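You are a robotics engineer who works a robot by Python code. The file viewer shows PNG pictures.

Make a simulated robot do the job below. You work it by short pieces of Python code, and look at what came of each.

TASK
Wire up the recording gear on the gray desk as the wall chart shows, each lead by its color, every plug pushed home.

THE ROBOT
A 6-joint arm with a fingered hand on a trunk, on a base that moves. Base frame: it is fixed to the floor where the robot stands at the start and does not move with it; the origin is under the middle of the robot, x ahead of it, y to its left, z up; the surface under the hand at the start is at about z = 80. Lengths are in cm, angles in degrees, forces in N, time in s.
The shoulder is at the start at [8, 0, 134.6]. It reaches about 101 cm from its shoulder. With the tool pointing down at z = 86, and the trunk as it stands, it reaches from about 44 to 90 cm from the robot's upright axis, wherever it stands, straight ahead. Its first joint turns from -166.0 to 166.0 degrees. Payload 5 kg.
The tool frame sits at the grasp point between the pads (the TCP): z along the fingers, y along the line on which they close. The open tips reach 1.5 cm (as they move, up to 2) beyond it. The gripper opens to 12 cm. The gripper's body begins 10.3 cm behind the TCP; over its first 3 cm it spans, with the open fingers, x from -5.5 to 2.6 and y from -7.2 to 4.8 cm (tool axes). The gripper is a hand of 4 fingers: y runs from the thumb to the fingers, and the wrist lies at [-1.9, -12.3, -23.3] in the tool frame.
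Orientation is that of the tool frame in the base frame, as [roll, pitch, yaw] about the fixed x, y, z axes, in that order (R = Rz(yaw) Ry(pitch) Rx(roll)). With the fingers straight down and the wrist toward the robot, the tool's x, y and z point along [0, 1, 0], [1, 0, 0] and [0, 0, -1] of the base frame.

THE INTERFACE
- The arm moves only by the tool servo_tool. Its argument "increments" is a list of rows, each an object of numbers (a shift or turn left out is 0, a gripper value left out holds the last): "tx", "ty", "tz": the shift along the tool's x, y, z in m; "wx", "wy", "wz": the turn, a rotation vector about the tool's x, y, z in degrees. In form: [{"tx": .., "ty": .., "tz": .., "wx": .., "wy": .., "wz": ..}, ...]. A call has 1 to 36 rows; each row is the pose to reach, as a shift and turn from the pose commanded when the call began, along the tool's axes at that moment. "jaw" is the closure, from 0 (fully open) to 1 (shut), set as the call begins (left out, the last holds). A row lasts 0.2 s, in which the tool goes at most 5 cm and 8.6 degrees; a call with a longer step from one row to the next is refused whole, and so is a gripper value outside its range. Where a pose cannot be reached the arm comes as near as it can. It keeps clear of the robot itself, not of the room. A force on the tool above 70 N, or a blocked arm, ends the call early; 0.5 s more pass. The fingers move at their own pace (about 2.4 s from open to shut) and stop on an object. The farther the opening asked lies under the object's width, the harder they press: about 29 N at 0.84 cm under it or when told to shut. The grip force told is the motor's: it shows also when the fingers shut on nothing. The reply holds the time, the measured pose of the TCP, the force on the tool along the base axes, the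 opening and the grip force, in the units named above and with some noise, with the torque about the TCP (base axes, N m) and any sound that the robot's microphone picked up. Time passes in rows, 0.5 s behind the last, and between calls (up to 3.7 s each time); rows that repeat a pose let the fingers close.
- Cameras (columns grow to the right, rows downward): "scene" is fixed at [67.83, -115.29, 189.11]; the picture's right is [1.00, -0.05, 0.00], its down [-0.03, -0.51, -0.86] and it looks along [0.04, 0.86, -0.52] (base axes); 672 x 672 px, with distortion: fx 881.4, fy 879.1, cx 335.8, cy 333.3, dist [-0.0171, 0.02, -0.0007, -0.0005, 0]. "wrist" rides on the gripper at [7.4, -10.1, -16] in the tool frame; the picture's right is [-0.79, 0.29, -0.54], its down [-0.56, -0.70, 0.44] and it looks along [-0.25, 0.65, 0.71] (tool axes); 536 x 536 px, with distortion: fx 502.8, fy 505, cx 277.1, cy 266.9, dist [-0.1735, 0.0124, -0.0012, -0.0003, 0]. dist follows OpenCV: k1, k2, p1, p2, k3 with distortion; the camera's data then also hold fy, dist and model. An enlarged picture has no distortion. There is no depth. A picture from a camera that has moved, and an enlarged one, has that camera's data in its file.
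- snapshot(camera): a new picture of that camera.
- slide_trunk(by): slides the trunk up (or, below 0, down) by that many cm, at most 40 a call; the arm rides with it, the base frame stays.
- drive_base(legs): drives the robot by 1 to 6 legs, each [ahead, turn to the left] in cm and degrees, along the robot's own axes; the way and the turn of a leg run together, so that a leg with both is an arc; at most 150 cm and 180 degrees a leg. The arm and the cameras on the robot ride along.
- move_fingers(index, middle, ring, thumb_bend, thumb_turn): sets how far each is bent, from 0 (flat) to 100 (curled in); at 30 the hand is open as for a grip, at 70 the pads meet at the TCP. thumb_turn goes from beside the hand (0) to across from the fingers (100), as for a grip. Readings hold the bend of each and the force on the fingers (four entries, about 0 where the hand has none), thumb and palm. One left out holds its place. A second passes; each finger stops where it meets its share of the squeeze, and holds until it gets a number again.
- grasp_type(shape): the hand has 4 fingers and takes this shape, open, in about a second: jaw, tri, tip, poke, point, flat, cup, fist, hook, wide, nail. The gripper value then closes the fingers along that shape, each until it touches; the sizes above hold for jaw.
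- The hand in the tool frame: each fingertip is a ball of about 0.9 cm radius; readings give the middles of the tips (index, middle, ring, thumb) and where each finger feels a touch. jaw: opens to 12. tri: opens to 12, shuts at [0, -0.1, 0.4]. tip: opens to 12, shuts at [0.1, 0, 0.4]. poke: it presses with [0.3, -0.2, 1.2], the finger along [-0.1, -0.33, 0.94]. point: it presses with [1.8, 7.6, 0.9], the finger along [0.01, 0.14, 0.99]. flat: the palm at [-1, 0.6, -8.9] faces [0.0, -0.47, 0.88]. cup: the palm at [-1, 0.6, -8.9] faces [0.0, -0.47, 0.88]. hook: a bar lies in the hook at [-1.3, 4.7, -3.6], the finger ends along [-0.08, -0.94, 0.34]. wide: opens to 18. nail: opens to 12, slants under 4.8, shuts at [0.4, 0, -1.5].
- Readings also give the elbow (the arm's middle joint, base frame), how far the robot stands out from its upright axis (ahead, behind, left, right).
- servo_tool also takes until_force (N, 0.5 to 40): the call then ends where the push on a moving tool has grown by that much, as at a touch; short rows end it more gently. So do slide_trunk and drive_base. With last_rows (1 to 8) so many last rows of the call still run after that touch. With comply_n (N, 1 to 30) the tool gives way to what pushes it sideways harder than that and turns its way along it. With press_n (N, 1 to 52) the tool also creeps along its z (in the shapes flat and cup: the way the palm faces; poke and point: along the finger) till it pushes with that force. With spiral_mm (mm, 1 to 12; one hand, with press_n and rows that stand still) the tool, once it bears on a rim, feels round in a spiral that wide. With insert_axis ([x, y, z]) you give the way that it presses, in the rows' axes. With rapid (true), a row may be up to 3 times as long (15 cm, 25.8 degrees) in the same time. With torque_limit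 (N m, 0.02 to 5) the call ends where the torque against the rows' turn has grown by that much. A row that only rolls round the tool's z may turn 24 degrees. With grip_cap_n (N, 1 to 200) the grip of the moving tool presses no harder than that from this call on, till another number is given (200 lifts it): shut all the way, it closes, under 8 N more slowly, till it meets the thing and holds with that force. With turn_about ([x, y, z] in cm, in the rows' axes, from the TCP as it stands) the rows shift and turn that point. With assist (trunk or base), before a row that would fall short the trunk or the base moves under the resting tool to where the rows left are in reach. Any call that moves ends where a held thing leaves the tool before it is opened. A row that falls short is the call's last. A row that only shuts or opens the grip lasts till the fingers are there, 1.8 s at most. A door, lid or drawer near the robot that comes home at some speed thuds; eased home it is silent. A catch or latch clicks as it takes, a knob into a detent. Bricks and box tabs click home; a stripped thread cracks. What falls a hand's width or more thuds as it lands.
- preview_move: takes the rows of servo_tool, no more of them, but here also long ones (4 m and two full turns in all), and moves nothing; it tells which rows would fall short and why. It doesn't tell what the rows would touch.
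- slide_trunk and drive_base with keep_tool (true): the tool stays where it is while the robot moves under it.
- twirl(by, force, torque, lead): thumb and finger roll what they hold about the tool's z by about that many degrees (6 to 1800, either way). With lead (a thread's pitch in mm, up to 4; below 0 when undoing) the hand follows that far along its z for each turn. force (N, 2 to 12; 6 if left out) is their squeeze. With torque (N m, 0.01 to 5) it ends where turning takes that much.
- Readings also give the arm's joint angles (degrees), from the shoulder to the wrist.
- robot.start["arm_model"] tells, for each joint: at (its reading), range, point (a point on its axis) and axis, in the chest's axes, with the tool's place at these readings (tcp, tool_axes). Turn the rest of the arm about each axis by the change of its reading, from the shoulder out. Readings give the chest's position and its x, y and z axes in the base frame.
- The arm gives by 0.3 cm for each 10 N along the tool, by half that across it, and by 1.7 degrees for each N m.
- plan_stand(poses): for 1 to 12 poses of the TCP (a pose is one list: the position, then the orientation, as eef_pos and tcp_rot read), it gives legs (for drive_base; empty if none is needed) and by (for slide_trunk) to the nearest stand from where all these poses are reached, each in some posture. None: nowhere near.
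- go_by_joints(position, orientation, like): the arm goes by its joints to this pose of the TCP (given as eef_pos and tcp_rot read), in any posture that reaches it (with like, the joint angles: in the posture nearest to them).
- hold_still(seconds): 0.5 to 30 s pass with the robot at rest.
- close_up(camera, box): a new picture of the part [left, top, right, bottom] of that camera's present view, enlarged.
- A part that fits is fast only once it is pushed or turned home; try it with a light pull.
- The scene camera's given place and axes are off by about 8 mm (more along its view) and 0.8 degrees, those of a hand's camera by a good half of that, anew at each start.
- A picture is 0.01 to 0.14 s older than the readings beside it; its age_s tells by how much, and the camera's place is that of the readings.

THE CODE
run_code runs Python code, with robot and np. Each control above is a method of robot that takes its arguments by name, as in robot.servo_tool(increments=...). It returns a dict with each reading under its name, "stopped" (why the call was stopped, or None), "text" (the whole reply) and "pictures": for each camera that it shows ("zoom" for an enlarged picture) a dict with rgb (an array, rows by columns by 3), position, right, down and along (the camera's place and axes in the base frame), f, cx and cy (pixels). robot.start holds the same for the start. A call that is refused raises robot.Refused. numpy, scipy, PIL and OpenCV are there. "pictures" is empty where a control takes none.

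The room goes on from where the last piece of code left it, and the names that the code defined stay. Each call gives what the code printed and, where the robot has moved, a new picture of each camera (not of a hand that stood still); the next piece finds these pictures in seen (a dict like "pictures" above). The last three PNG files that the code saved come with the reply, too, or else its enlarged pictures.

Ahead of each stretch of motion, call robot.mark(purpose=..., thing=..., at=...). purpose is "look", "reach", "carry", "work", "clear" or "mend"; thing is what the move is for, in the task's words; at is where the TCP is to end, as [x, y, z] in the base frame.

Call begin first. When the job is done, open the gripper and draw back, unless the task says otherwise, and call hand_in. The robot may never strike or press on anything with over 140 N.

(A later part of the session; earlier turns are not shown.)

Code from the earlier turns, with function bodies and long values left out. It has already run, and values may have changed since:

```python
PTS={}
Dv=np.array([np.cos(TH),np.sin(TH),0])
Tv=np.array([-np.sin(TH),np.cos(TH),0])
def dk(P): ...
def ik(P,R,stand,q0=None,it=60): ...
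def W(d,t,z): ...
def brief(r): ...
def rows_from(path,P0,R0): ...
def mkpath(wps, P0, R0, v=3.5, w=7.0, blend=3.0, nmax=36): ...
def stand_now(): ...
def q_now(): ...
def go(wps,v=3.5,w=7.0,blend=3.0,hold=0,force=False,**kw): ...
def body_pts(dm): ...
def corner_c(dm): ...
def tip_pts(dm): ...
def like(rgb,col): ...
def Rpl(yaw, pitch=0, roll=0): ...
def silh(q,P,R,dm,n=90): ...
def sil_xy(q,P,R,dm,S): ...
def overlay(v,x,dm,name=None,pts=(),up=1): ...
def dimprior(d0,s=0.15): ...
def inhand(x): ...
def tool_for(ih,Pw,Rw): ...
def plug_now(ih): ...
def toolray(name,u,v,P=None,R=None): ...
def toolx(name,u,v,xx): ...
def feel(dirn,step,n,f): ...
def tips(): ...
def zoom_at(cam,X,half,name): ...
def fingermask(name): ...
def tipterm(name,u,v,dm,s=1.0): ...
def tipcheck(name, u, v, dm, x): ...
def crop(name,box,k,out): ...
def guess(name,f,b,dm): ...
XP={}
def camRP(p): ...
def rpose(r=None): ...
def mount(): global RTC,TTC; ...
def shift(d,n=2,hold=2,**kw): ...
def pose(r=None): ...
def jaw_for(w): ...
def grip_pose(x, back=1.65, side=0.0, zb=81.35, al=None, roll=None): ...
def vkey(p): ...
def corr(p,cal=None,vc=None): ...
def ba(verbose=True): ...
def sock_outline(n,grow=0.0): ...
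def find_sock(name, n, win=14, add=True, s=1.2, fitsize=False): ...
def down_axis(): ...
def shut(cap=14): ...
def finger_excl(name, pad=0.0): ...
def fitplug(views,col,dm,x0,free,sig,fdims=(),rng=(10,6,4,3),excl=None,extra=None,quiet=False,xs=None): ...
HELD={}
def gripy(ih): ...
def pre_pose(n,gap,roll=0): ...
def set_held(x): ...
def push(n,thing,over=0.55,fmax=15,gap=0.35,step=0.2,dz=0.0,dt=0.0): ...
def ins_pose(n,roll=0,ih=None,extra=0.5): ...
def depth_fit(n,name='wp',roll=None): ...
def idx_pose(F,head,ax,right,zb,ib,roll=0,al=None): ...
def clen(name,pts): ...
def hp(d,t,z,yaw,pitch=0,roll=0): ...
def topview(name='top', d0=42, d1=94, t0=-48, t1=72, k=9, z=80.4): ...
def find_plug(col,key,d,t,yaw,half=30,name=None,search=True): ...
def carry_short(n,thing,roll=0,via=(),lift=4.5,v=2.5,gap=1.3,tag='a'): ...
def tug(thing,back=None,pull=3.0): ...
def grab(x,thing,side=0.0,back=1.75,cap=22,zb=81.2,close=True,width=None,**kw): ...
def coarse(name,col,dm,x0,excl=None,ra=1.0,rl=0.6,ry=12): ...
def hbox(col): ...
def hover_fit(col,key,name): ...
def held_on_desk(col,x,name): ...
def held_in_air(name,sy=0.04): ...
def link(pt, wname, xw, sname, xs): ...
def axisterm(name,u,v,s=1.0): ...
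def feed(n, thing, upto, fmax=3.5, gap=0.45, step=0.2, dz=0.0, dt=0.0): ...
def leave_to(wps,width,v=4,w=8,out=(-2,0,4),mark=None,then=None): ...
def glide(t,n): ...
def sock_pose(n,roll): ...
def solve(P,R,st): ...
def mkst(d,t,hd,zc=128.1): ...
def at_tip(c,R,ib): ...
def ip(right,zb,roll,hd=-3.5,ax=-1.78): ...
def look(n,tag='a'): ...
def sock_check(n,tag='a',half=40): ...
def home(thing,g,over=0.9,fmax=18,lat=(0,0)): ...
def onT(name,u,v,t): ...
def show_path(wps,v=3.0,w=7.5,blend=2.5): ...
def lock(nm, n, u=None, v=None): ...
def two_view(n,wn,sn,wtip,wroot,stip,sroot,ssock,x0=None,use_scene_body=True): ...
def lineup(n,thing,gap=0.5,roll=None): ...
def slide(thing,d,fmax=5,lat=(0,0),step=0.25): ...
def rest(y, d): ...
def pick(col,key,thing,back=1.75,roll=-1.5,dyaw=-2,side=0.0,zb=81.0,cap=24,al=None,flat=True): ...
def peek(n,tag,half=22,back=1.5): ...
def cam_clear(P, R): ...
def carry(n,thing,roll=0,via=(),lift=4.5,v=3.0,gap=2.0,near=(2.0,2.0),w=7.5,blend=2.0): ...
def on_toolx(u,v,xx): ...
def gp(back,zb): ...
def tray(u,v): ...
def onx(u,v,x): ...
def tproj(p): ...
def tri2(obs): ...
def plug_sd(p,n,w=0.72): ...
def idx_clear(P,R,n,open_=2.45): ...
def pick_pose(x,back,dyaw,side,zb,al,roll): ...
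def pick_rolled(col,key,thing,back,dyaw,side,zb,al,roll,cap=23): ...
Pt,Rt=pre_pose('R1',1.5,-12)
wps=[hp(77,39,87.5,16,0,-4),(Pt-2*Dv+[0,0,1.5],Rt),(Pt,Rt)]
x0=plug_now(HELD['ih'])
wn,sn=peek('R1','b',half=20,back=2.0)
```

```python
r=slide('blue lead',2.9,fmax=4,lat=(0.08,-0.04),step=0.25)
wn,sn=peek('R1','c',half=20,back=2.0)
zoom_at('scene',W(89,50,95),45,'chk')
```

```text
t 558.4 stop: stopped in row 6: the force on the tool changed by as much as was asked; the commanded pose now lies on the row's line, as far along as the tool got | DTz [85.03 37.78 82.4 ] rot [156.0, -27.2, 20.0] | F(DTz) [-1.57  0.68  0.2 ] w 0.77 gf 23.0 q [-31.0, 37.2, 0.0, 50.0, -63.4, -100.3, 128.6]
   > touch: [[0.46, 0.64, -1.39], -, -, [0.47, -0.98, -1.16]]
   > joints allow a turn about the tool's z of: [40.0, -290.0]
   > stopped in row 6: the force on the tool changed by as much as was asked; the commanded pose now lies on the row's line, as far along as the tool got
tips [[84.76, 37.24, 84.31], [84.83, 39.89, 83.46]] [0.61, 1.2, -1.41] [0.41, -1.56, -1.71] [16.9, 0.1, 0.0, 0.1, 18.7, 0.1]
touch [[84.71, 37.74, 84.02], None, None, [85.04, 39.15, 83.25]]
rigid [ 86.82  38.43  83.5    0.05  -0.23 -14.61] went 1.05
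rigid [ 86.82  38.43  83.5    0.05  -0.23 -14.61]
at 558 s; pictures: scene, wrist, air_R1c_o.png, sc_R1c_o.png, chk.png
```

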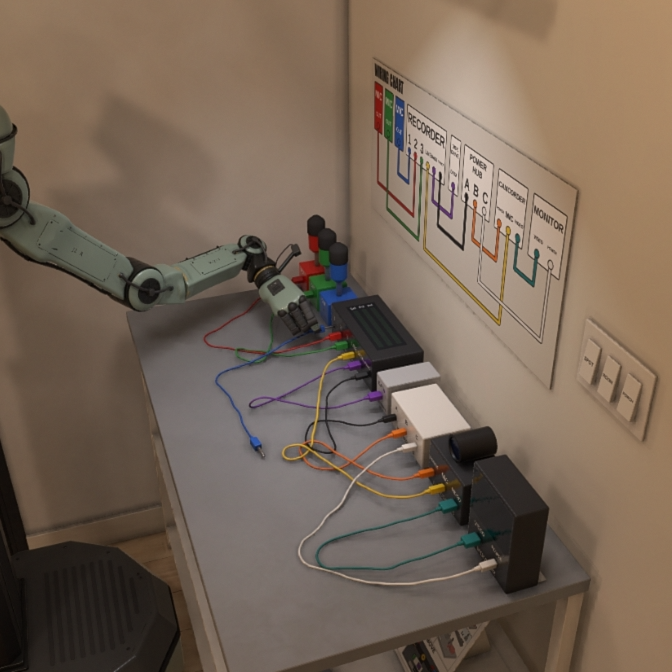

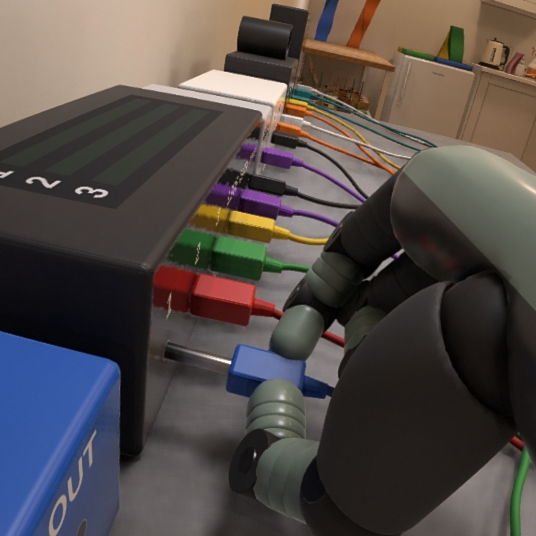

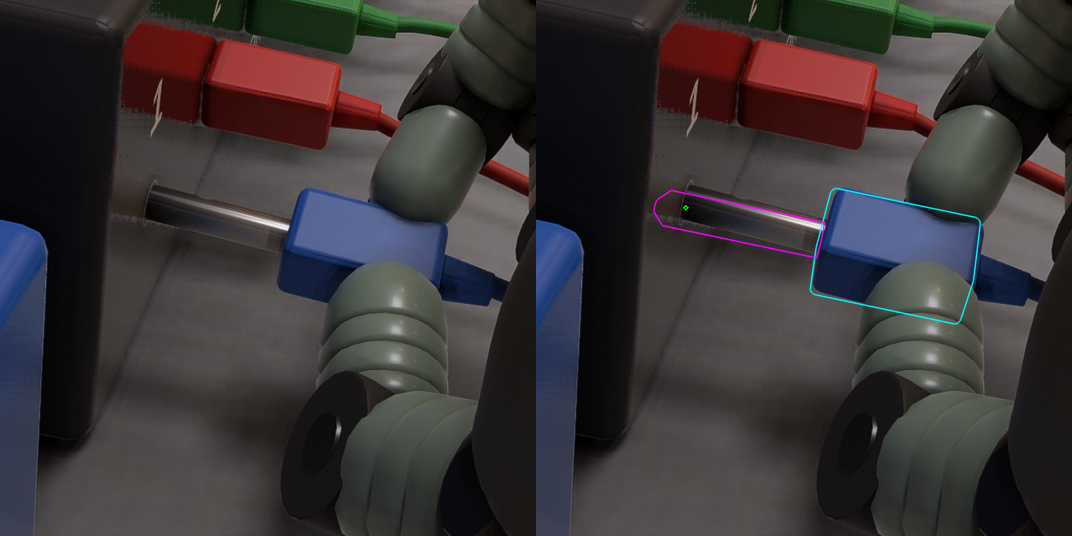

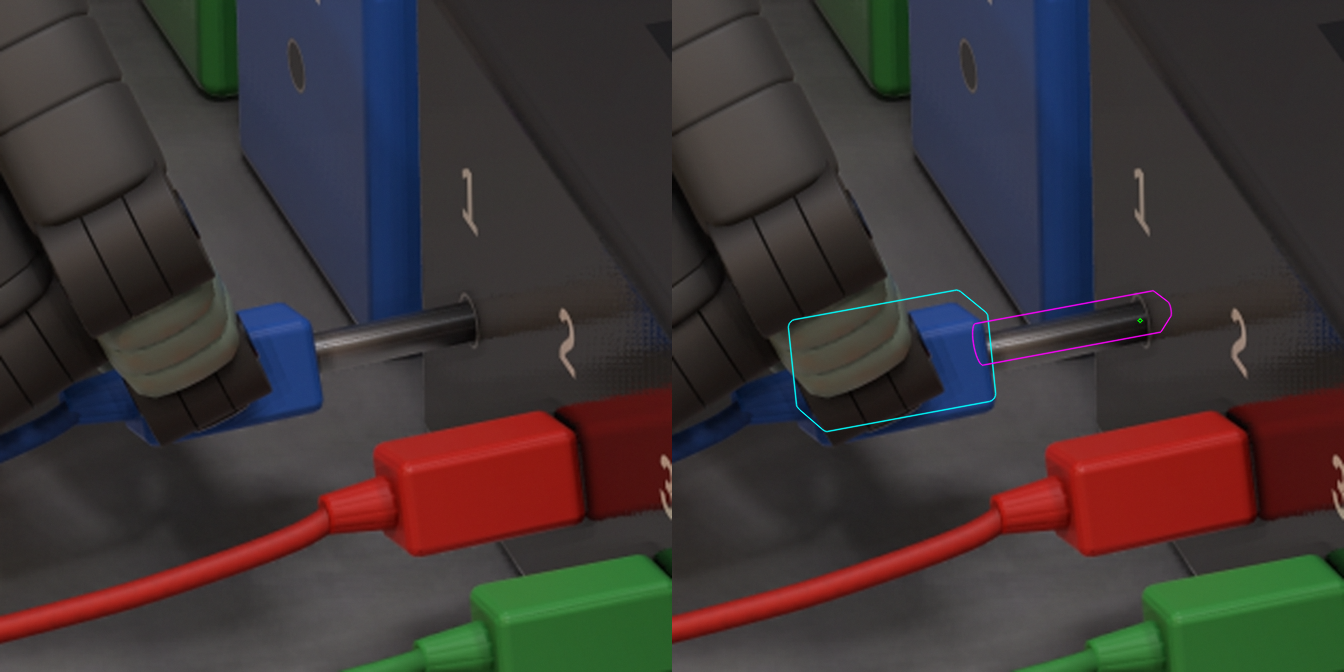

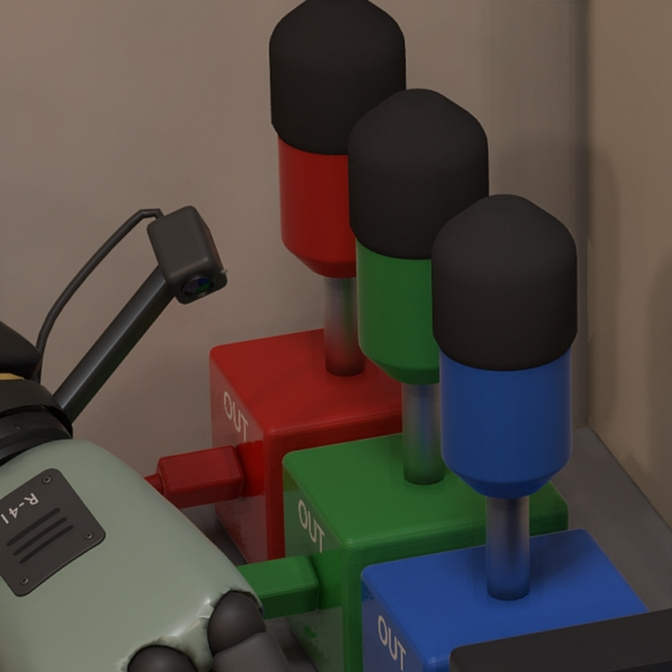

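```python
r=slide('blue lead',1.8,fmax=7,lat=(0.0,0.1),step=0.25)
g=dk(PTS['R1'])[0]-plug_now(HELD['ih'])[0];print('gap',g)
if g<1.9:
    ok=home('blue lead',g,over=1.0,fmax=16);print(ok)
    if ok: r=tug('blue lead')
wn,sn=peek('R1','d',half=20,back=2.0)
```

```text
t 560.7 stop: stopped in row 8: the force on the tool changed by as much as was asked; the commanded pose now lies on the row's line, as far along as the tool got | DTz [86.43 37.78 82.49] rot [156.1, -27.4, 19.9] | F(DTz) [-2.63  0.27 -0.8 ] w 0.84 gf 23.1 q [-30.4, 40.2, 0.0, 44.6, -63.2, -98.7, 130.7]
   > touch: [[0.86, 0.56, -1.26], -, -, [0.76, -0.9, -1.34]]
   > joints allow a turn about the tool's z of: [40.0, -290.0]
   > stopped in row 8: the force on the tool changed by as much as was asked; the commanded pose now lies on the row's line, as far along as the tool got
tips [[86.34, 37.34, 84.53], [86.3, 40.02, 83.45]] [0.9, 1.15, -1.52] [0.5, -1.7, -1.69] [19.1, 0.0, 0.0, 0.0, 20.0, 0.0]
touch [[86.5, 37.79, 84.09], None, None, [86.58, 39.16, 83.58]]
rigid [ 88.19  38.43  83.53   0.02  -0.13 -14.62] went 1.37
gap 1.1313315584830548
t 563.5 stop: stopped in row 11: the force on the tool changed by as much as was asked; the commanded pose now lies on the row's line, as far along as the tool got | DTz [87.65 37.81 82.56] rot [156.0, -27.4, 19.8] | F(DTz) [-5.09 -0.24  0.  ] w 0.81 gf 23.0 q [-29.9, 43.3, 0.0, 38.6, -63.0, -96.9, 133.1]
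   > touch: [[0.7, 0.58, -1.21], -, -, [0.6, -0.9, -1.31]]
   > joints allow a turn about the tool's z of: [20.0, -270.0]
   > heard: snap
   > stopped in row 11: the force on the tool changed by as much as was asked; the commanded pose now lies on the row's line, as far along as the tool got
tips [[87.57, 37.19, 84.48], [87.4, 39.89, 83.41]] [0.83, 1.25, -1.39] [0.31, -1.6, -1.63] [19.6, 0.0, 0.0, 0.0, 20.1, 0.0]
touch [[87.63, 37.73, 84.03], None, None, [87.7, 39.13, 83.53]]
plug if rigid [ 89.44  38.42  83.58  -0.19   0.01 -14.55]
True
t 564.5 stop: None | DTz [87.58 37.77 82.6 ] rot [156.1, -27.5, 19.8] | F(DTz) [5.17 0.53 0.6 ] w 0.76 gf 23.3 q [-29.9, 42.6, 0.0, 40.2, -63.0, -97.2, 132.4]
   > mean force: [4.53, 2.44, -0.68]
   > touch: [[0.68, 0.58, -1.22], -, -, [0.65, -0.93, -1.32]]
   > joints allow a turn about the tool's z of: [20.0, -270.0]
rigid [ 89.46  38.38  83.61  -0.07   0.04 -14.53]
at 565 s; pictures: scene, wrist, sc_R1d.png, air_R1d_o.png, sc_R1d_o.png
```

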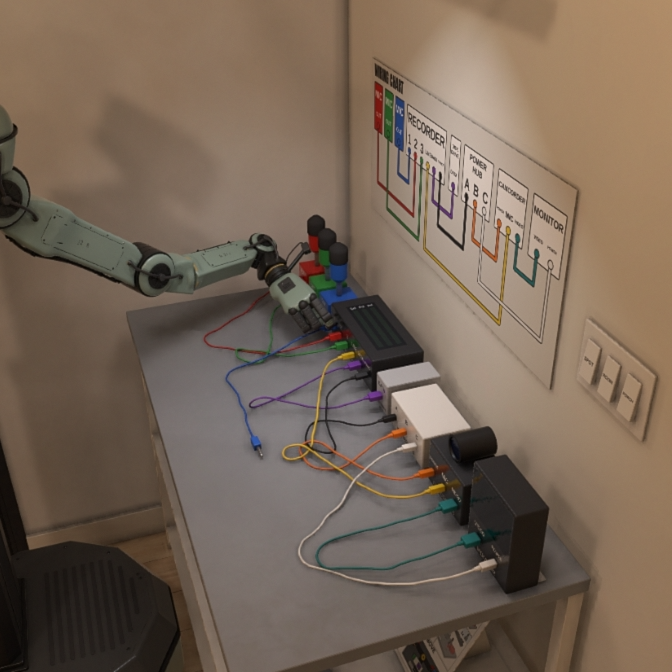

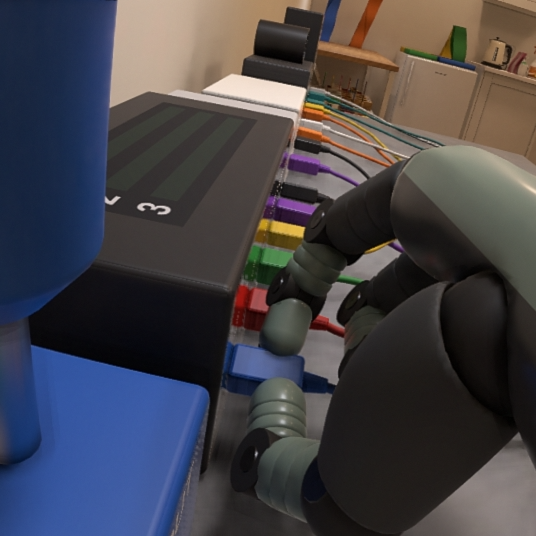

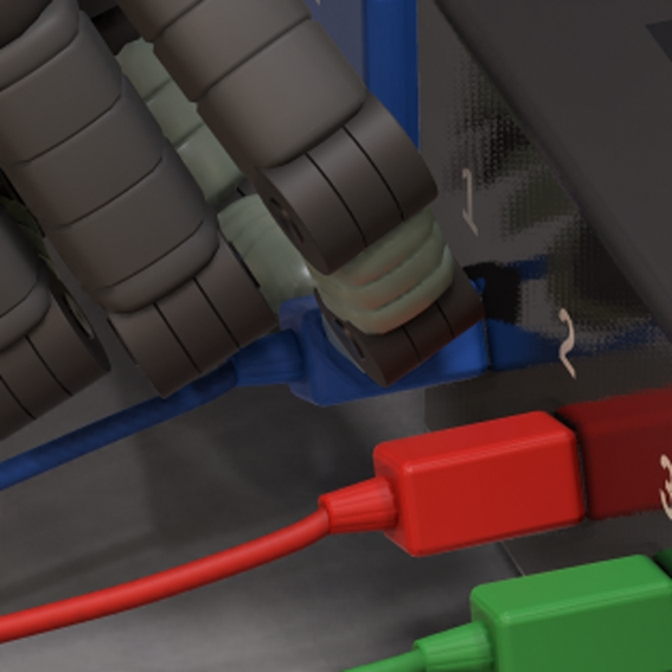

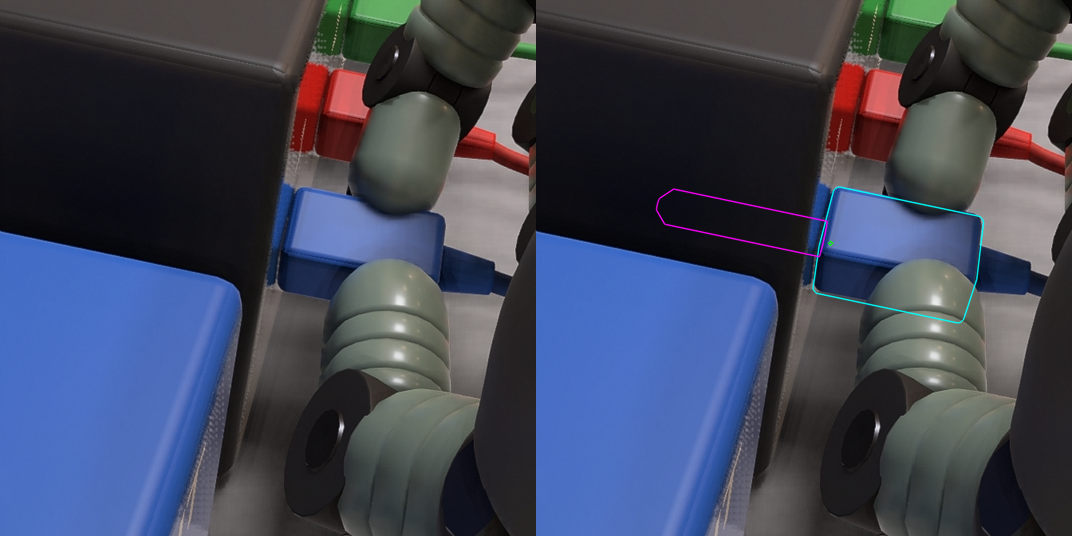

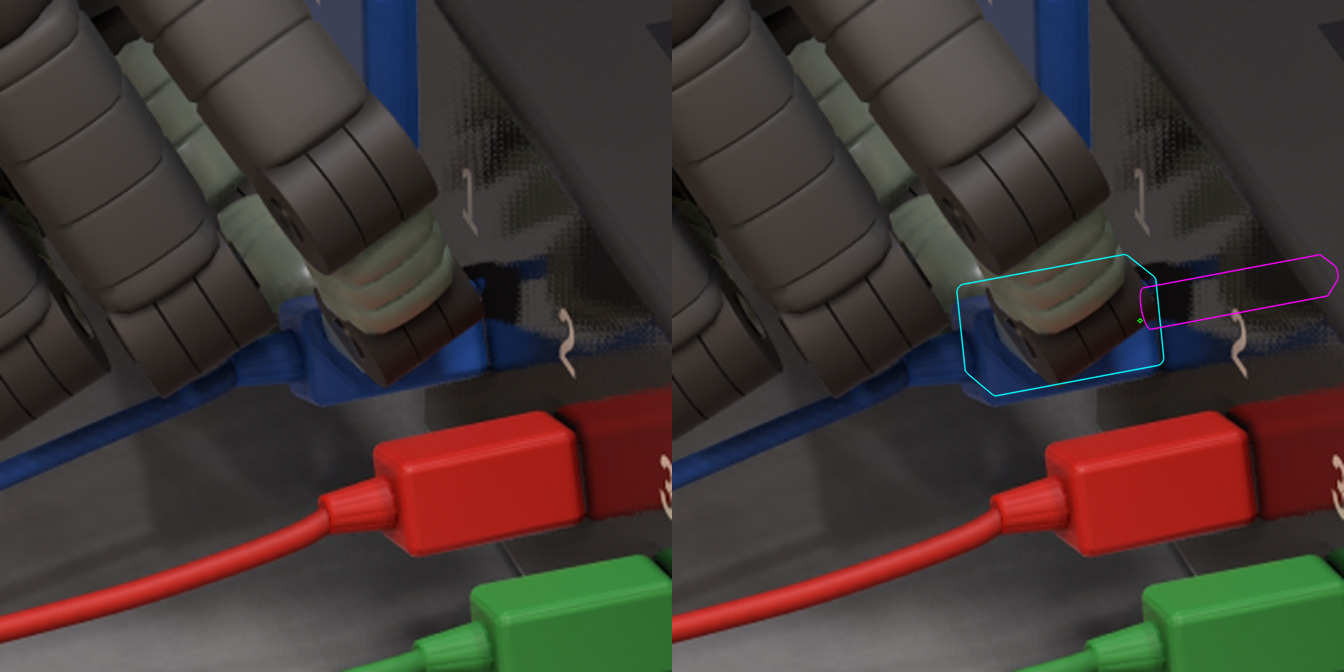

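```python
x=find_plug('blue','b2',61.7,4.3,-80);print(x)
topview('top',42,94,-25,72,10)
st=stand_now()
for zc in(140,142,144,146,148,150,152):
    for al,ro,mis in((24,-2,3),(24,-2,8),(22,0,5),(26,-5,5)):
        o=[]
        for zb in(81.1,83.6):
            P,R=pick_pose(x,2.0,mis,0,zb,al,ro);q,e,ps=ik(P,R,(st[0],st[1],st[2],zc),[0,20,60,-30,-100,160]);o.append((round(float(e),1),q.round(0).tolist()))
        print(zc,al,ro,mis,o)
```

```text
fit [ 61.45   3.91  80.69 -88.42   0.     0.  ] {} n [72] med 0.56 sd [0.01, 0.02, 0.36]
[ 61.45   3.91  80.69 -88.42   0.     0.  ]
140 24 -2 3 [(3.9, [9.0, 22.0, 68.0, -34.0, -115.0, 163.0]), (6.2, [9.0, 21.0, 73.0, -35.0, -115.0, 160.0])]
140 24 -2 8 [(3.0, [8.0, 20.0, 71.0, -36.0, -115.0, 159.0]), (5.2, [8.0, 19.0, 76.0, -38.0, -115.0, 156.0])]
140 22 0 5 [(3.5, [10.0, 20.0, 72.0, -33.0, -115.0, 161.0]), (5.8, [9.0, 20.0, 77.0, -34.0, -115.0, 158.0])]
140 26 -5 5 [(3.7, [8.0, 22.0, 66.0, -37.0, -115.0, 163.0]), (6.0, [8.0, 22.0, 71.0, -39.0, -115.0, 159.0])]
142 24 -2 3 [(2.0, [9.0, 22.0, 64.0, -32.0, -115.0, 166.0]), (4.4, [9.0, 22.0, 69.0, -34.0, -115.0, 163.0])]
142 24 -2 8 [(1.2, [8.0, 20.0, 67.0, -35.0, -115.0, 161.0]), (3.4, [8.0, 19.0, 72.0, -36.0, -115.0, 158.0])]
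142 22 0 5 [(1.7, [10.0, 20.0, 68.0, -32.0, -115.0, 163.0]), (4.0, [10.0, 20.0, 73.0, -33.0, -115.0, 160.0])]
142 26 -5 5 [(1.9, [8.0, 23.0, 61.0, -36.0, -115.0, 165.0]), (4.2, [8.0, 22.0, 67.0, -37.0, -115.0, 162.0])]
144 24 -2 3 [(0.1, [9.0, 23.0, 59.0, -31.0, -115.0, 168.0]), (2.5, [9.0, 22.0, 65.0, -33.0, -115.0, 165.0])]
144 24 -2 8 [(0.0, [8.0, 21.0, 63.0, -34.0, -114.0, 164.0]), (1.7, [8.0, 20.0, 68.0, -35.0, -115.0, 161.0])]
144 22 0 5 [(0.0, [10.0, 21.0, 64.0, -31.0, -115.0, 165.0]), (2.1, [10.0, 20.0, 69.0, -32.0, -115.0, 162.0])]
144 26 -5 5 [(0.0, [8.0, 24.0, 56.0, -34.0, -115.0, 168.0]), (2.4, [8.0, 23.0, 62.0, -36.0, -115.0, 165.0])]
146 24 -2 3 [(0.0, [9.0, 24.0, 54.0, -31.0, -112.0, 170.0]), (0.6, [9.0, 23.0, 61.0, -32.0, -115.0, 168.0])]
146 24 -2 8 [(0.0, [8.0, 22.0, 58.0, -33.0, -111.0, 166.0]), (0.0, [8.0, 20.0, 64.0, -34.0, -115.0, 163.0])]
146 22 0 5 [(0.0, [10.0, 22.0, 59.0, -30.0, -111.0, 167.0]), (0.3, [10.0, 21.0, 65.0, -31.0, -115.0, 164.0])]
146 26 -5 5 [(0.0, [8.0, 25.0, 50.0, -33.0, -111.0, 170.0]), (0.4, [8.0, 24.0, 57.0, -35.0, -115.0, 167.0])]
148 24 -2 3 [(0.3, [9.0, 25.0, 48.0, -30.0, -108.0, 172.0]), (0.0, [9.0, 24.0, 56.0, -31.0, -113.0, 170.0])]
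148 24 -2 8 [(0.0, [8.0, 23.0, 52.0, -32.0, -107.0, 168.0]), (0.0, [8.0, 21.0, 59.0, -33.0, -112.0, 165.0])]
148 22 0 5 [(0.0, [10.0, 23.0, 54.0, -29.0, -108.0, 169.0]), (0.0, [10.0, 21.0, 60.0, -30.0, -112.0, 166.0])]
148 26 -5 5 [(0.5, [8.0, 27.0, 43.0, -32.0, -107.0, 172.0]), (0.0, [8.0, 25.0, 52.0, -34.0, -112.0, 170.0])]
150 24 -2 3 [(1.3, [9.0, 28.0, 41.0, -29.0, -103.0, 172.0]), (0.1, [9.0, 25.0, 50.0, -30.0, -109.0, 172.0])]
150 24 -2 8 [(0.0, [8.0, 25.0, 46.0, -31.0, -103.0, 171.0]), (0.0, [8.0, 23.0, 54.0, -32.0, -108.0, 168.0])]
150 22 0 5 [(0.0, [10.0, 25.0, 47.0, -28.0, -104.0, 172.0]), (0.0, [10.0, 23.0, 55.0, -29.0, -109.0, 169.0])]
150 26 -5 5 [(1.7, [8.0, 30.0, 34.0, -32.0, -102.0, 172.0]), (0.2, [8.0, 27.0, 45.0, -33.0, -108.0, 172.0])]
152 24 -2 3 [(2.5, [9.0, 31.0, 30.0, -28.0, -97.0, 172.0]), (1.0, [9.0, 27.0, 43.0, -29.0, -104.0, 172.0])]
152 24 -2 8 [(0.8, [8.0, 28.0, 37.0, -31.0, -98.0, 172.0]), (0.0, [8.0, 24.0, 47.0, -32.0, -104.0, 170.0])]
152 22 0 5 [(0.8, [10.0, 27.0, 39.0, -28.0, -99.0, 172.0]), (0.0, [10.0, 24.0, 49.0, -29.0, -105.0, 171.0])]
152 26 -5 5 [(3.5, [8.0, 36.0, 18.0, -31.0, -93.0, 172.0]), (1.4, [8.0, 29.0, 37.0, -32.0, -103.0, 172.0])]
at 565 s; pictures: s_b2.png, s_b2_o.png, top.png
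```

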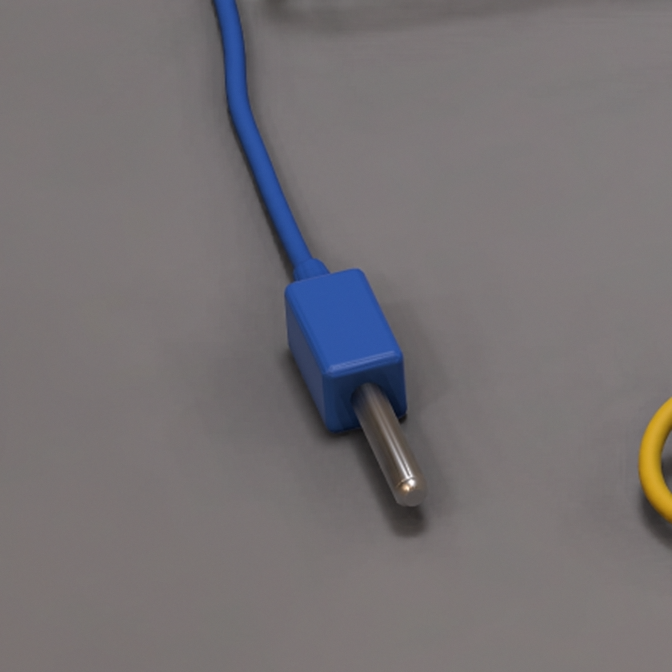

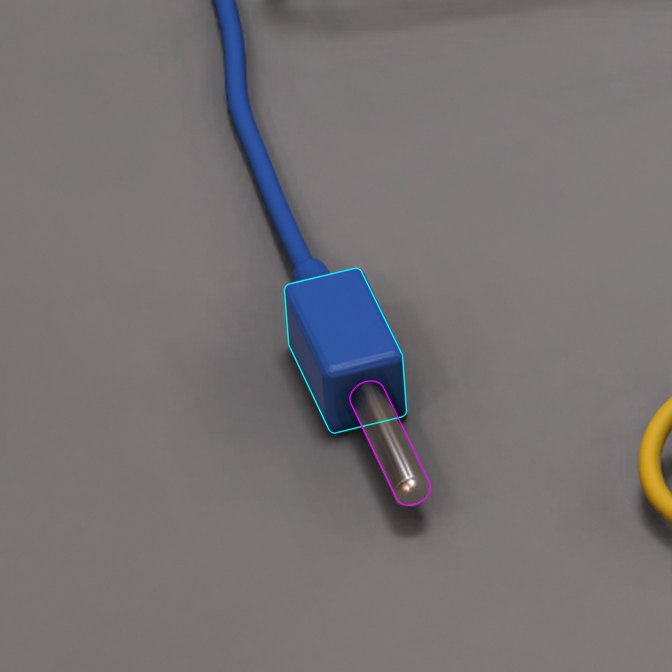

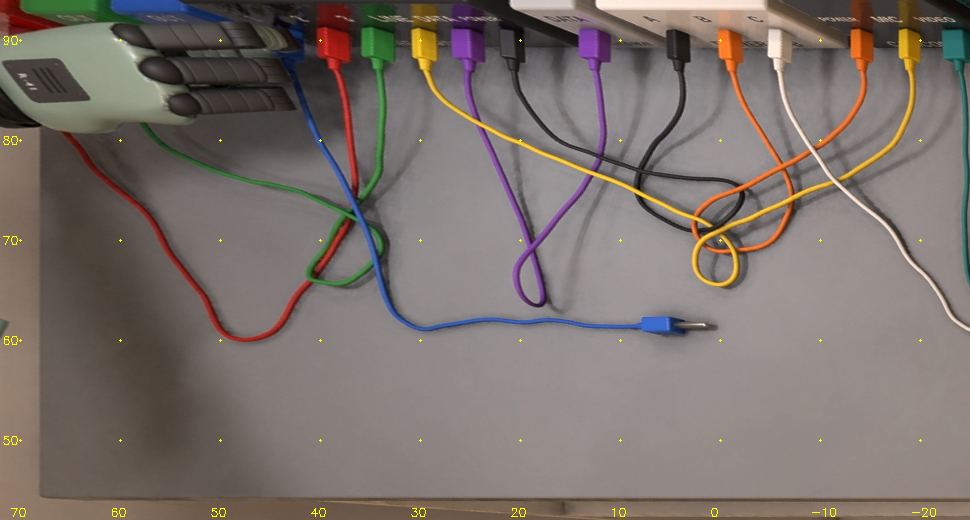

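```python
Ph,Rh=pick_pose(XP['b2'],2.0,7,0,83.4,23,-1.5)
P0,R0=pose();up=-R0[:,2]-(-R0[:,2]@Dv)*Dv;up/=np.linalg.norm(up)
w1=grip_pose(np.array([78,33,80.5,-6,0,0]),0,0,88.0,roll=-14,al=27)
w2=grip_pose(np.array([68,18,80.5,-22,0,0]),0,0,87.0,roll=-3,al=27)
full=[(P0-3*Dv+2.8*up,R0),w1,w2]
show_path(full,v=3.5,w=7,blend=1.8)
path=mkpath(full,P0,R0,3.5,7,1.8,35);print([cam_clear(P,R)[0] for P,R in path[:4]])
st=stand_now();st2=(st[0],st[1],st[2],147.8)
q=ik(*w2,st2,[-10,20,80,-40,-90,110])[0]
for P,R in mkpath([(Ph+[0,0,0.8],Rh),(Ph,Rh)],*w2,3,7,0.8,35):
    q,e,ps=ik(P,R,st2,q);print(dk(P).round(1),q.round(0),round(e,2),dk(ps[4]).round(0))
```

```text
[87.  38.  83.1] [-30.  41.  43. -63. -99. 131.] 0.0 wr [76.6 58.2 96.7] cam [87.8 53.8 95.9] el [ 48.  42. 104.]
[82.7 36.9 85.5] [ -31.   31.   67.  -63. -105.  119.] 0.0 wr [ 72.2  56.4 100. ] cam [83.5 52.2 98.9] el [43. 39. 99.]
[78.  31.9 86.4] [ -27.   21.   89.  -60. -107.  109.] 0.0 wr [ 67.7  49.9 102.8] cam [ 79.   45.9 101.2] el [38. 35. 95.]
[74.2 26.3 86.1] [ -22.   15.   99.  -57. -109.  109.] 0.0 wr [ 65.4  44.  103.6] cam [ 76.2  39.  101.8] el [35. 32. 93.]
[70.3 20.6 85.7] [ -16.   10.  107.  -54. -111.  109.] 0.01 wr [ 63.1  37.9 104.3] cam [ 73.4  31.9 102.3] el [32. 30. 92.]
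[68.3 17.7 85.4] [ -12.    8.  111.  -52. -111.  108.] 0.0 wr [ 61.9  34.7 104.7] cam [ 71.8  28.1 102.5] el [31. 29. 92.]
[68.3 17.7 85.4] [ -12.    8.  111.  -52. -111.  108.] 0.0 wr [ 61.9  34.7 104.7] cam [ 71.8  28.1 102.5] el [31. 29. 92.]
11
[np.float64(1.98), np.float64(3.88), np.float64(6.49), np.float64(9.33)]
[68.1 17.3 85.4] [-11.   5.  87. -47. -95. 130.] 0.01 [ 62.  34. 105.]
[67.5 16.3 85.1] [-10.   6.  85. -46. -97. 133.] 0.0 [ 63.  34. 104.]
[66.7 14.9 84.8] [  -8.    8.   83.  -45. -100.  137.] 0.0 [ 65.  33. 104.]
[65.9 13.5 84.5] [  -6.    9.   80.  -44. -103.  141.] 0.0 [ 66.  31. 104.]
[65.1 12.1 84.2] [  -4.   11.   77.  -43. -106.  145.] 0.0 [ 67.  29. 104.]
[64.3 10.8 83.8] [  -2.   13.   74.  -41. -108.  149.] 0.0 [ 69.  28. 104.]
[63.5  9.4 83.5] [   1.   15.   71.  -39. -110.  153.] 0.0 [ 70.  25. 104.]
[62.7  8.  83.2] [   4.   17.   68.  -37. -111.  157.] 0.0 [ 71.  23. 103.]
[61.9  6.6 82.9] [   7.   19.   64.  -34. -113.  161.] 0.0 [ 72.  20. 103.]
[61.4  5.7 82.4] [   9.   21.   61.  -32. -113.  165.] 0.0 [ 72.  18. 103.]
[61.3  5.6 81.8] [   9.   21.   59.  -32. -112.  165.] 0.01 [ 72.  18. 102.]
at 565 s; pictures: none, as the robot has not moved
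```

```python
P0,R0=pose();up=-R0[:,2]-(-R0[:,2]@Dv)*Dv;up/=np.linalg.norm(up)
robot.mark(purpose='clear',thing='blue lead',at=[float(a) for a in P0-3*Dv+2.8*up])
r=brief(robot.servo_tool(increments=rows_from([(P0+0.05*Tv,R0),(P0+0.2*Tv,R0)],P0,R0),jaw=jaw_for(2.1)));tips()
P1,R1=pose();robot.mark(purpose='reach',thing='blue lead',at=[float(a) for a in Ph])
r=go([(P1-3*Dv+2.8*up,R1),w1,w2],v=3.5,w=7,blend=1.8,jaw=jaw_for(2.5))
r=brief(robot.slide_trunk(by=147.8-stand_now()[3],keep_tool=True));print(stand_now())
r=go([(Ph+[0,0,0.8],Rh),(Ph,Rh)],v=3,w=7,blend=0.8,hold=1);tips()
y=hover_fit('blue','b2','h_b2')
zoom_at('scene',PTS['R2']-2*Dv,32,'chk')
```

```text
t 567.0 stop: None | DTz [87.3  37.82 82.66] rot [156.1, -27.5, 19.8] | F(DTz) [-0.15 -0.16 -0.9 ] w 2.16 gf 0.1 q [-30.1, 42.4, 0.0, 40.6, -63.0, -97.5, 132.3]
   > joints allow a turn about the tool's z of: [20.0, -270.0]
tips [[86.75, 36.49, 84.68], [87.08, 40.43, 83.3]] [0.4, 2.04, -1.39] [0.24, -2.13, -1.64] [0.0, 0.0, 0.1, 0.0, 0.0, 0.0]
t 569.6 stop: None | DTz [68.33 17.89 85.52] rot [176.9, -26.9, -3.3] | F(DTz) [-0.11 -0.7   0.9 ] w 2.42 gf 0.0 q [-11.6, 7.7, 0.0, 110.9, -51.5, -110.9, 108.1]
   > joints allow a turn about the tool's z of: [0.0, -200.0]
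t 572.6 stop: None | DTz [68.52 17.78 85.35] rot [176.6, -26.9, -3.3] | F(DTz) [-0.79 -0.18  0.2 ] w 2.42 gf 0.1 q [-11.7, 4.5, 0.0, 87.3, -47.2, -93.3, 128.8]
(5.15, 29.96, np.float64(16.020946580080047), 147.77)
t 575.2 stop: None | DTz [61.07  5.61 81.91] rot [178.0, -23.2, -64.0] | F(DTz) [0.51 1.   0.2 ] w 2.42 gf 0.1 q [8.8, 21.5, 0.0, 59.7, -32.1, -112.4, 165.5]
   > joints allow a turn about the tool's z of: [0.0, -330.0]
tips [[58.94, 5.49, 83.43], [63.28, 6.3, 83.37]] [0.4, 2.2, -1.43] [0.28, -2.21, -1.57] [0.0, 0.0, 0.1, 0.0, 0.0, 0.0]
fit [ 61.36   3.95  80.69 -88.58   0.     0.  ] {} n [55] med 0.22 sd [0.01, 0.01, 0.46]
moved by [-0.09  0.04  0.   -0.17  0.    0.  ]
at 575 s; pictures: scene, wrist, h_b2.png, h_b2_o.png, chk.png
```

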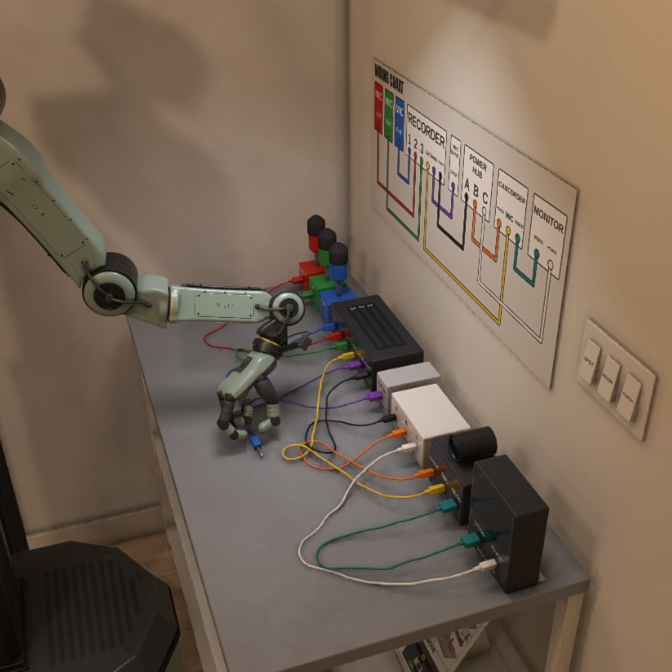

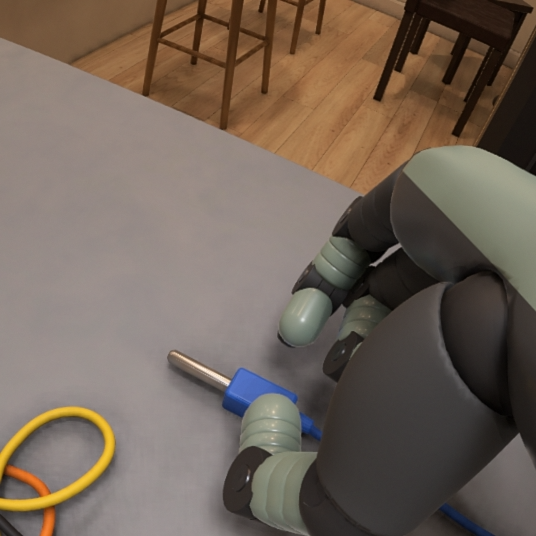

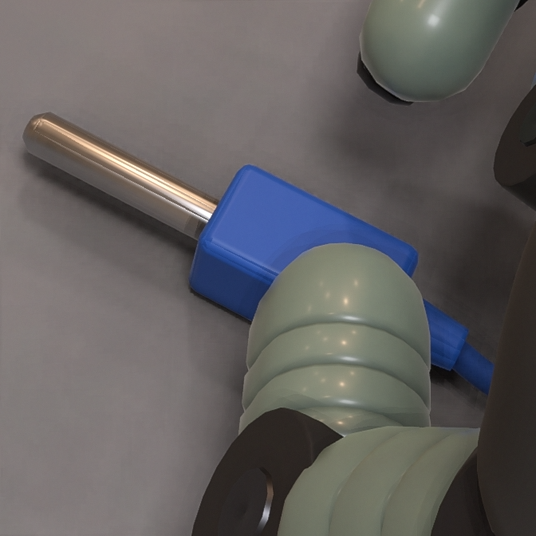

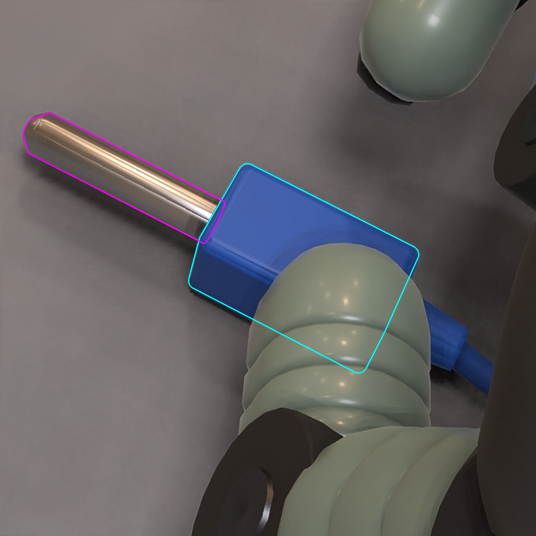

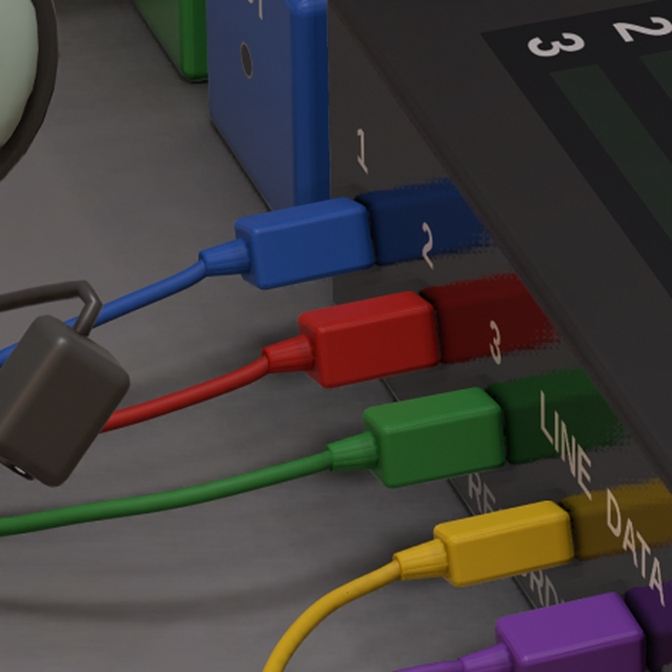

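```python
x=pick('blue','b2','blue lead',back=1.95,roll=-2.5,dyaw=7,cap=23,al=24,zb=81.05);print(x)
st=stand_now()
for zc in(140,137,134,131.8):
  for ro in(20,10,0):
    Pi,Ri=ins_pose('MB',ro,extra=0.5);q,e,ps=solve(Pi,Ri,(st[0],st[1],st[2],zc));print(zc,ro,cam_clear(Pi,Ri),idx_clear(Pi,Ri,'R1',2.0)[0][0],q.round(0),round(e,2),dk(ps[4]).round(1))
```

```text
t 576.8 stop: None | DTz [61.31  5.68 79.53] rot [177.8, -23.6, -63.9] | F(DTz) [ 0.07 -0.12  2.5 ] w 2.42 gf 0.2 q [8.6, 23.4, 0.0, 52.2, -31.5, -107.8, 168.7]
   > touch: [-, -, -, [-0.24, -2.47, -0.59]]
   > joints allow a turn about the tool's z of: [0.0, -330.0]
tips [[59.12, 5.41, 81.04], [63.46, 6.22, 80.97]] [0.4, 2.2, -1.43] [0.28, -2.21, -1.57] [0.0, 0.0, 0.0, 0.1, 0.9, 0.0]
touch [None, None, None, [63.66, 6.34, 79.85]]
t 579.3 stop: None | DTz [61.36  5.65 79.44] rot [177.9, -23.6, -63.9] | F(DTz) [-0.06  0.85  2.3 ] w 0.78 gf 23.1 q [8.6, 23.5, 0.0, 52.0, -31.4, -107.6, 168.8]
   > mean force: [0.48, 0.09, 3.66]
   > touch: [[0.93, 0.63, -1.24], -, -, [0.5, -0.98, -1.34]]
   > joints allow a turn about the tool's z of: [0.0, -330.0]
tips [[60.49, 5.01, 81.31], [62.89, 6.37, 80.98]] [1.14, 1.06, -1.53] [0.13, -1.52, -1.7] [20.0, 0.0, 0.0, 0.1, 21.8, 0.0]
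touch [[60.89, 5.14, 80.95], None, None, [62.42, 5.81, 80.81]]
fit [ 62.16   3.95  80.68 -66.71  -0.25   0.2 ] {'L': 2.709, 'w': 1.433, 'h': 1.43} n [39] med 0.27 sd [0.02, 0.02, 0.02, 0.75, 0.68, 1.7, 0.02, 0.02, 0.02]
in hand [ 2.09 -0.46 -0.49] touch [[0.93, 0.63, -1.24], None, None, [0.5, -0.98, -1.34]]
[ 62.16   3.95  80.68 -66.71  -0.25   0.2 ]
140 20 (np.float64(2.7), array([ 91.1,  50.6, 102. ])) 0.97 [-26.  45.  38. -26. -86. 142.] 0.01 [ 80.5  54.5 106.4]
140 10 (np.float64(0.4), array([ 91.1,  53.8, 101. ])) 1.69 [-29.  58.   9. -35. -78. 152.] 0.3 [ 80.2  58.1 104.8]
140 0 (np.float64(-0.0), array([91.1, 56.7, 99.5])) 2.46 [-31.  60.   2. -42. -80. 157.] 2.48 [ 78.2  60.3 103.6]
137 20 (np.float64(2.7), array([ 91.1,  50.6, 102. ])) 0.97 [-26.  44.  46. -26. -92. 139.] 0.0 [ 80.5  54.5 106.4]
137 10 (np.float64(0.4), array([ 91.1,  53.8, 101. ])) 1.69 [-29.  51.  30. -34. -89. 145.] 0.0 [ 80.5  58.4 104.7]
137 0 (np.float64(-0.0), array([91.1, 56.7, 99.5])) 2.46 [-31.  62.   2. -42. -82. 155.] 1.4 [ 79.2  61.  103. ]
134 20 (np.float64(2.7), array([ 91.1,  50.6, 102. ])) 0.97 [-26.  44.  52. -26. -97. 136.] 0.0 [ 80.6  54.5 106.4]
134 10 (np.float64(0.4), array([ 91.1,  53.8, 101. ])) 1.69 [-29.  48.  40. -34. -96. 140.] 0.01 [ 80.5  58.4 104.7]
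134 0 (np.float64(-0.0), array([91.1, 56.7, 99.5])) 2.46 [-31.  60.  12. -42. -89. 151.] 0.23 [ 80.3  61.7 102.4]
131.8 20 (np.float64(2.7), array([ 91.1,  50.6, 102. ])) 0.97 [ -26.   44.   55.  -26. -100.  135.] 0.01 [ 80.5  54.5 106.4]
131.8 10 (np.float64(0.4), array([ 91.1,  53.8, 101. ])) 1.69 [-29.  48.  45. -35. -99. 138.] 0.0 [ 80.5  58.4 104.7]
131.8 0 (np.float64(-0.0), array([91.1, 56.7, 99.5])) 2.46 [-31.  55.  26. -42. -96. 144.] 0.01 [ 80.5  61.9 102.3]
at 579 s; pictures: scene, wrist, hd_b2.png, hd_b2_o.png
```

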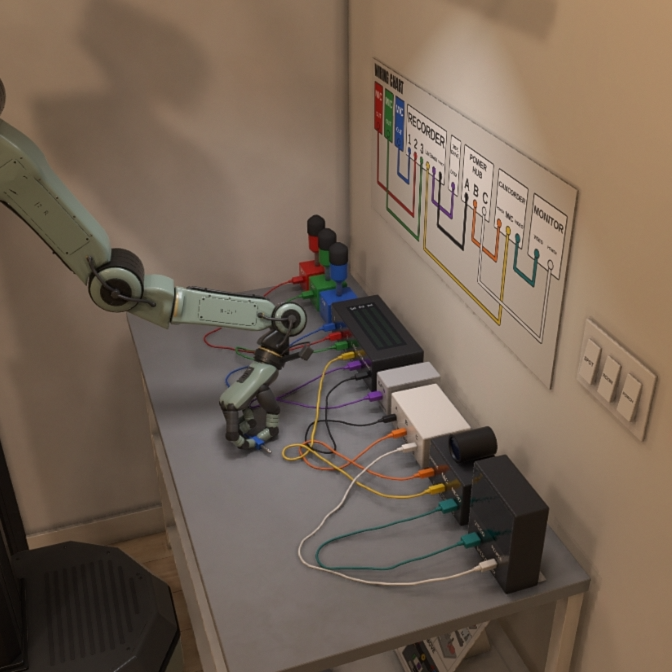

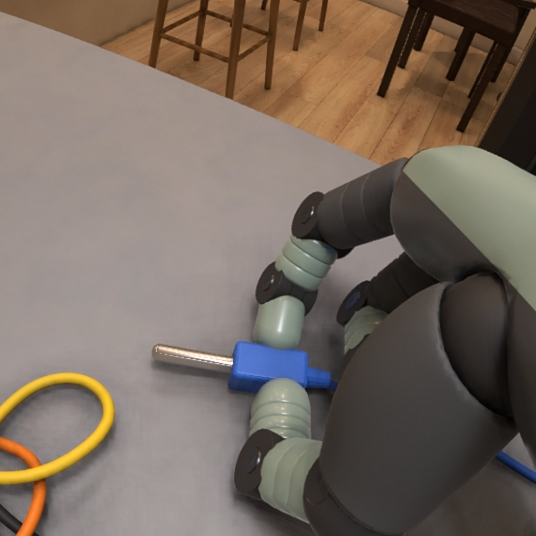

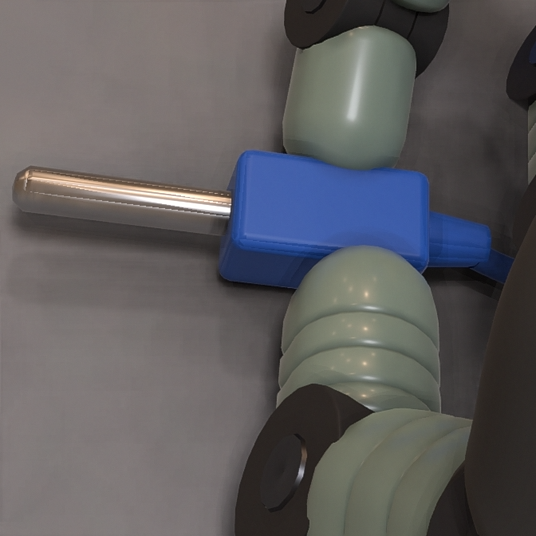

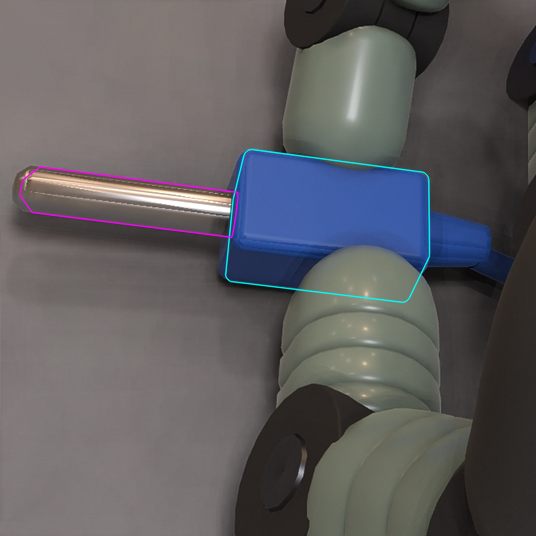

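```python
P0,R0=pose();st=stand_now();st2=(st[0],st[1],st[2],137.0)
A=[hp(62.6,4.6,83.2,-62,0,0),hp(66,12,87.5,-35,0,5),hp(72,25,88.5,2,0,10)]
Pt,Rt=pre_pose('MB',1.5,20)
B=[hp(77.5,41,88.5,6,0,16),(Pt-2*Dv+[0,0,1.5],Rt),(Pt,Rt)]
q=q_now()
for P,R in mkpath(A,P0,R0,3,7,1.2,35):
    q,e,ps=ik(P,R,st,q);print(dk(P).round(1),q.round(0),round(e,2),dk(ps[4]).round(0))
print()
for P,R in [A[-1]]+mkpath(B,*A[-1],3,7,1.5,35):
    q,e,ps=ik(P,R,st2,q);print(dk(P).round(1),q.round(0),round(e,2),dk(ps[4]).round(0),cam_clear(P,R)[0])
```

```text
[61.5  5.7 80.1] [   8.   23.   54.  -32. -108.  167.] 0.0 [ 72.  19. 100.]
[61.8  6.4 81.9] [   7.   20.   61.  -34. -111.  162.] 0.0 [ 72.  20. 102.]
[62.4  7.9 83. ] [   4.   17.   69.  -36. -111.  157.] 0.0 [ 71.  23. 103.]
[63.1  9.5 84. ] [   2.   14.   75.  -37. -111.  152.] 0.0 [ 69.  25. 105.]
[63.8 11.1 85. ] [  -0.   12.   80.  -38. -110.  147.] 0.0 [ 68.  27. 106.]
[64.5 12.8 86. ] [  -2.   10.   85.  -39. -109.  142.] 0.0 [ 67.  28. 107.]
[65.3 14.7 86.4] [  -5.    9.   88.  -39. -107.  139.] 0.0 [ 66.  30. 108.]
[66.3 16.8 86.5] [  -7.    8.   89.  -38. -106.  135.] 0.0 [ 65.  32. 108.]
[67.3 18.8 86.7] [  -9.    7.   91.  -38. -103.  131.] 0.0 [ 64.  33. 109.]
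[68.2 20.9 86.9] [ -11.    6.   92.  -37. -101.  128.] 0.0 [ 63.  34. 109.]
[69.2 23.  87.1] [-12.   6.  94. -36. -99. 124.] 0.0 [ 63.  36. 109.]
[69.9 24.6 87.2] [-14.   5.  94. -36. -97. 121.] 0.0 [ 62.  36. 110.]
[70.2 25.1 87.2] [-14.   5.  95. -35. -96. 120.] 0.01 [ 62.  37. 110.]

[70.2 25.1 87.2] [ -14.    9.  109.  -38. -110.  109.] 0.0 [ 62.  37. 110.] 22.13
[70.5 25.8 87.2] [ -15.    9.  109.  -38. -110.  109.] 0.01 [ 63.  37. 110.] 21.67
[71.1 27.8 87.2] [ -17.   11.  107.  -37. -111.  111.] 0.0 [ 63.  39. 110.] 20.38
[72.  30.5 87.2] [ -19.   12.  105.  -36. -112.  113.] 0.0 [ 64.  41. 110.] 18.72
[72.9 33.1 87.3] [ -21.   14.  102.  -35. -112.  115.] 0.0 [ 65.  43. 110.] 17.23
[73.8 35.7 87.3] [ -23.   17.   99.  -34. -112.  117.] 0.0 [ 66.  45. 110.] 15.92
[74.7 38.4 87.3] [ -25.   19.   96.  -33. -112.  119.] 0.0 [ 66.  47. 111.] 14.85
[75.8 40.9 87.1] [ -27.   21.   93.  -32. -112.  121.] 0.0 [ 67.  49. 111.] 13.89
[77.3 42.9 86.2] [ -28.   24.   87.  -30. -110.  126.] 0.0 [ 69.  51. 110.] 12.03
[79.1 44.8 85.1] [ -28.   28.   79.  -28. -108.  131.] 0.0 [ 71.  53. 109.] 10.1
[80.8 46.5 83.9] [ -28.   31.   72.  -27. -105.  135.] 0.0 [ 73.  54. 108.] 8.29
[82.4 46.9 82.7] [ -28.   34.   65.  -26. -101.  137.] 0.0 [ 75.  55. 107.] 6.4
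[83.  46.9 82.3] [ -28.   35.   63.  -26. -100.  137.] 0.02 [ 76.  55. 106.] 5.72
at 579 s; pictures: none, as the robot has not moved
```

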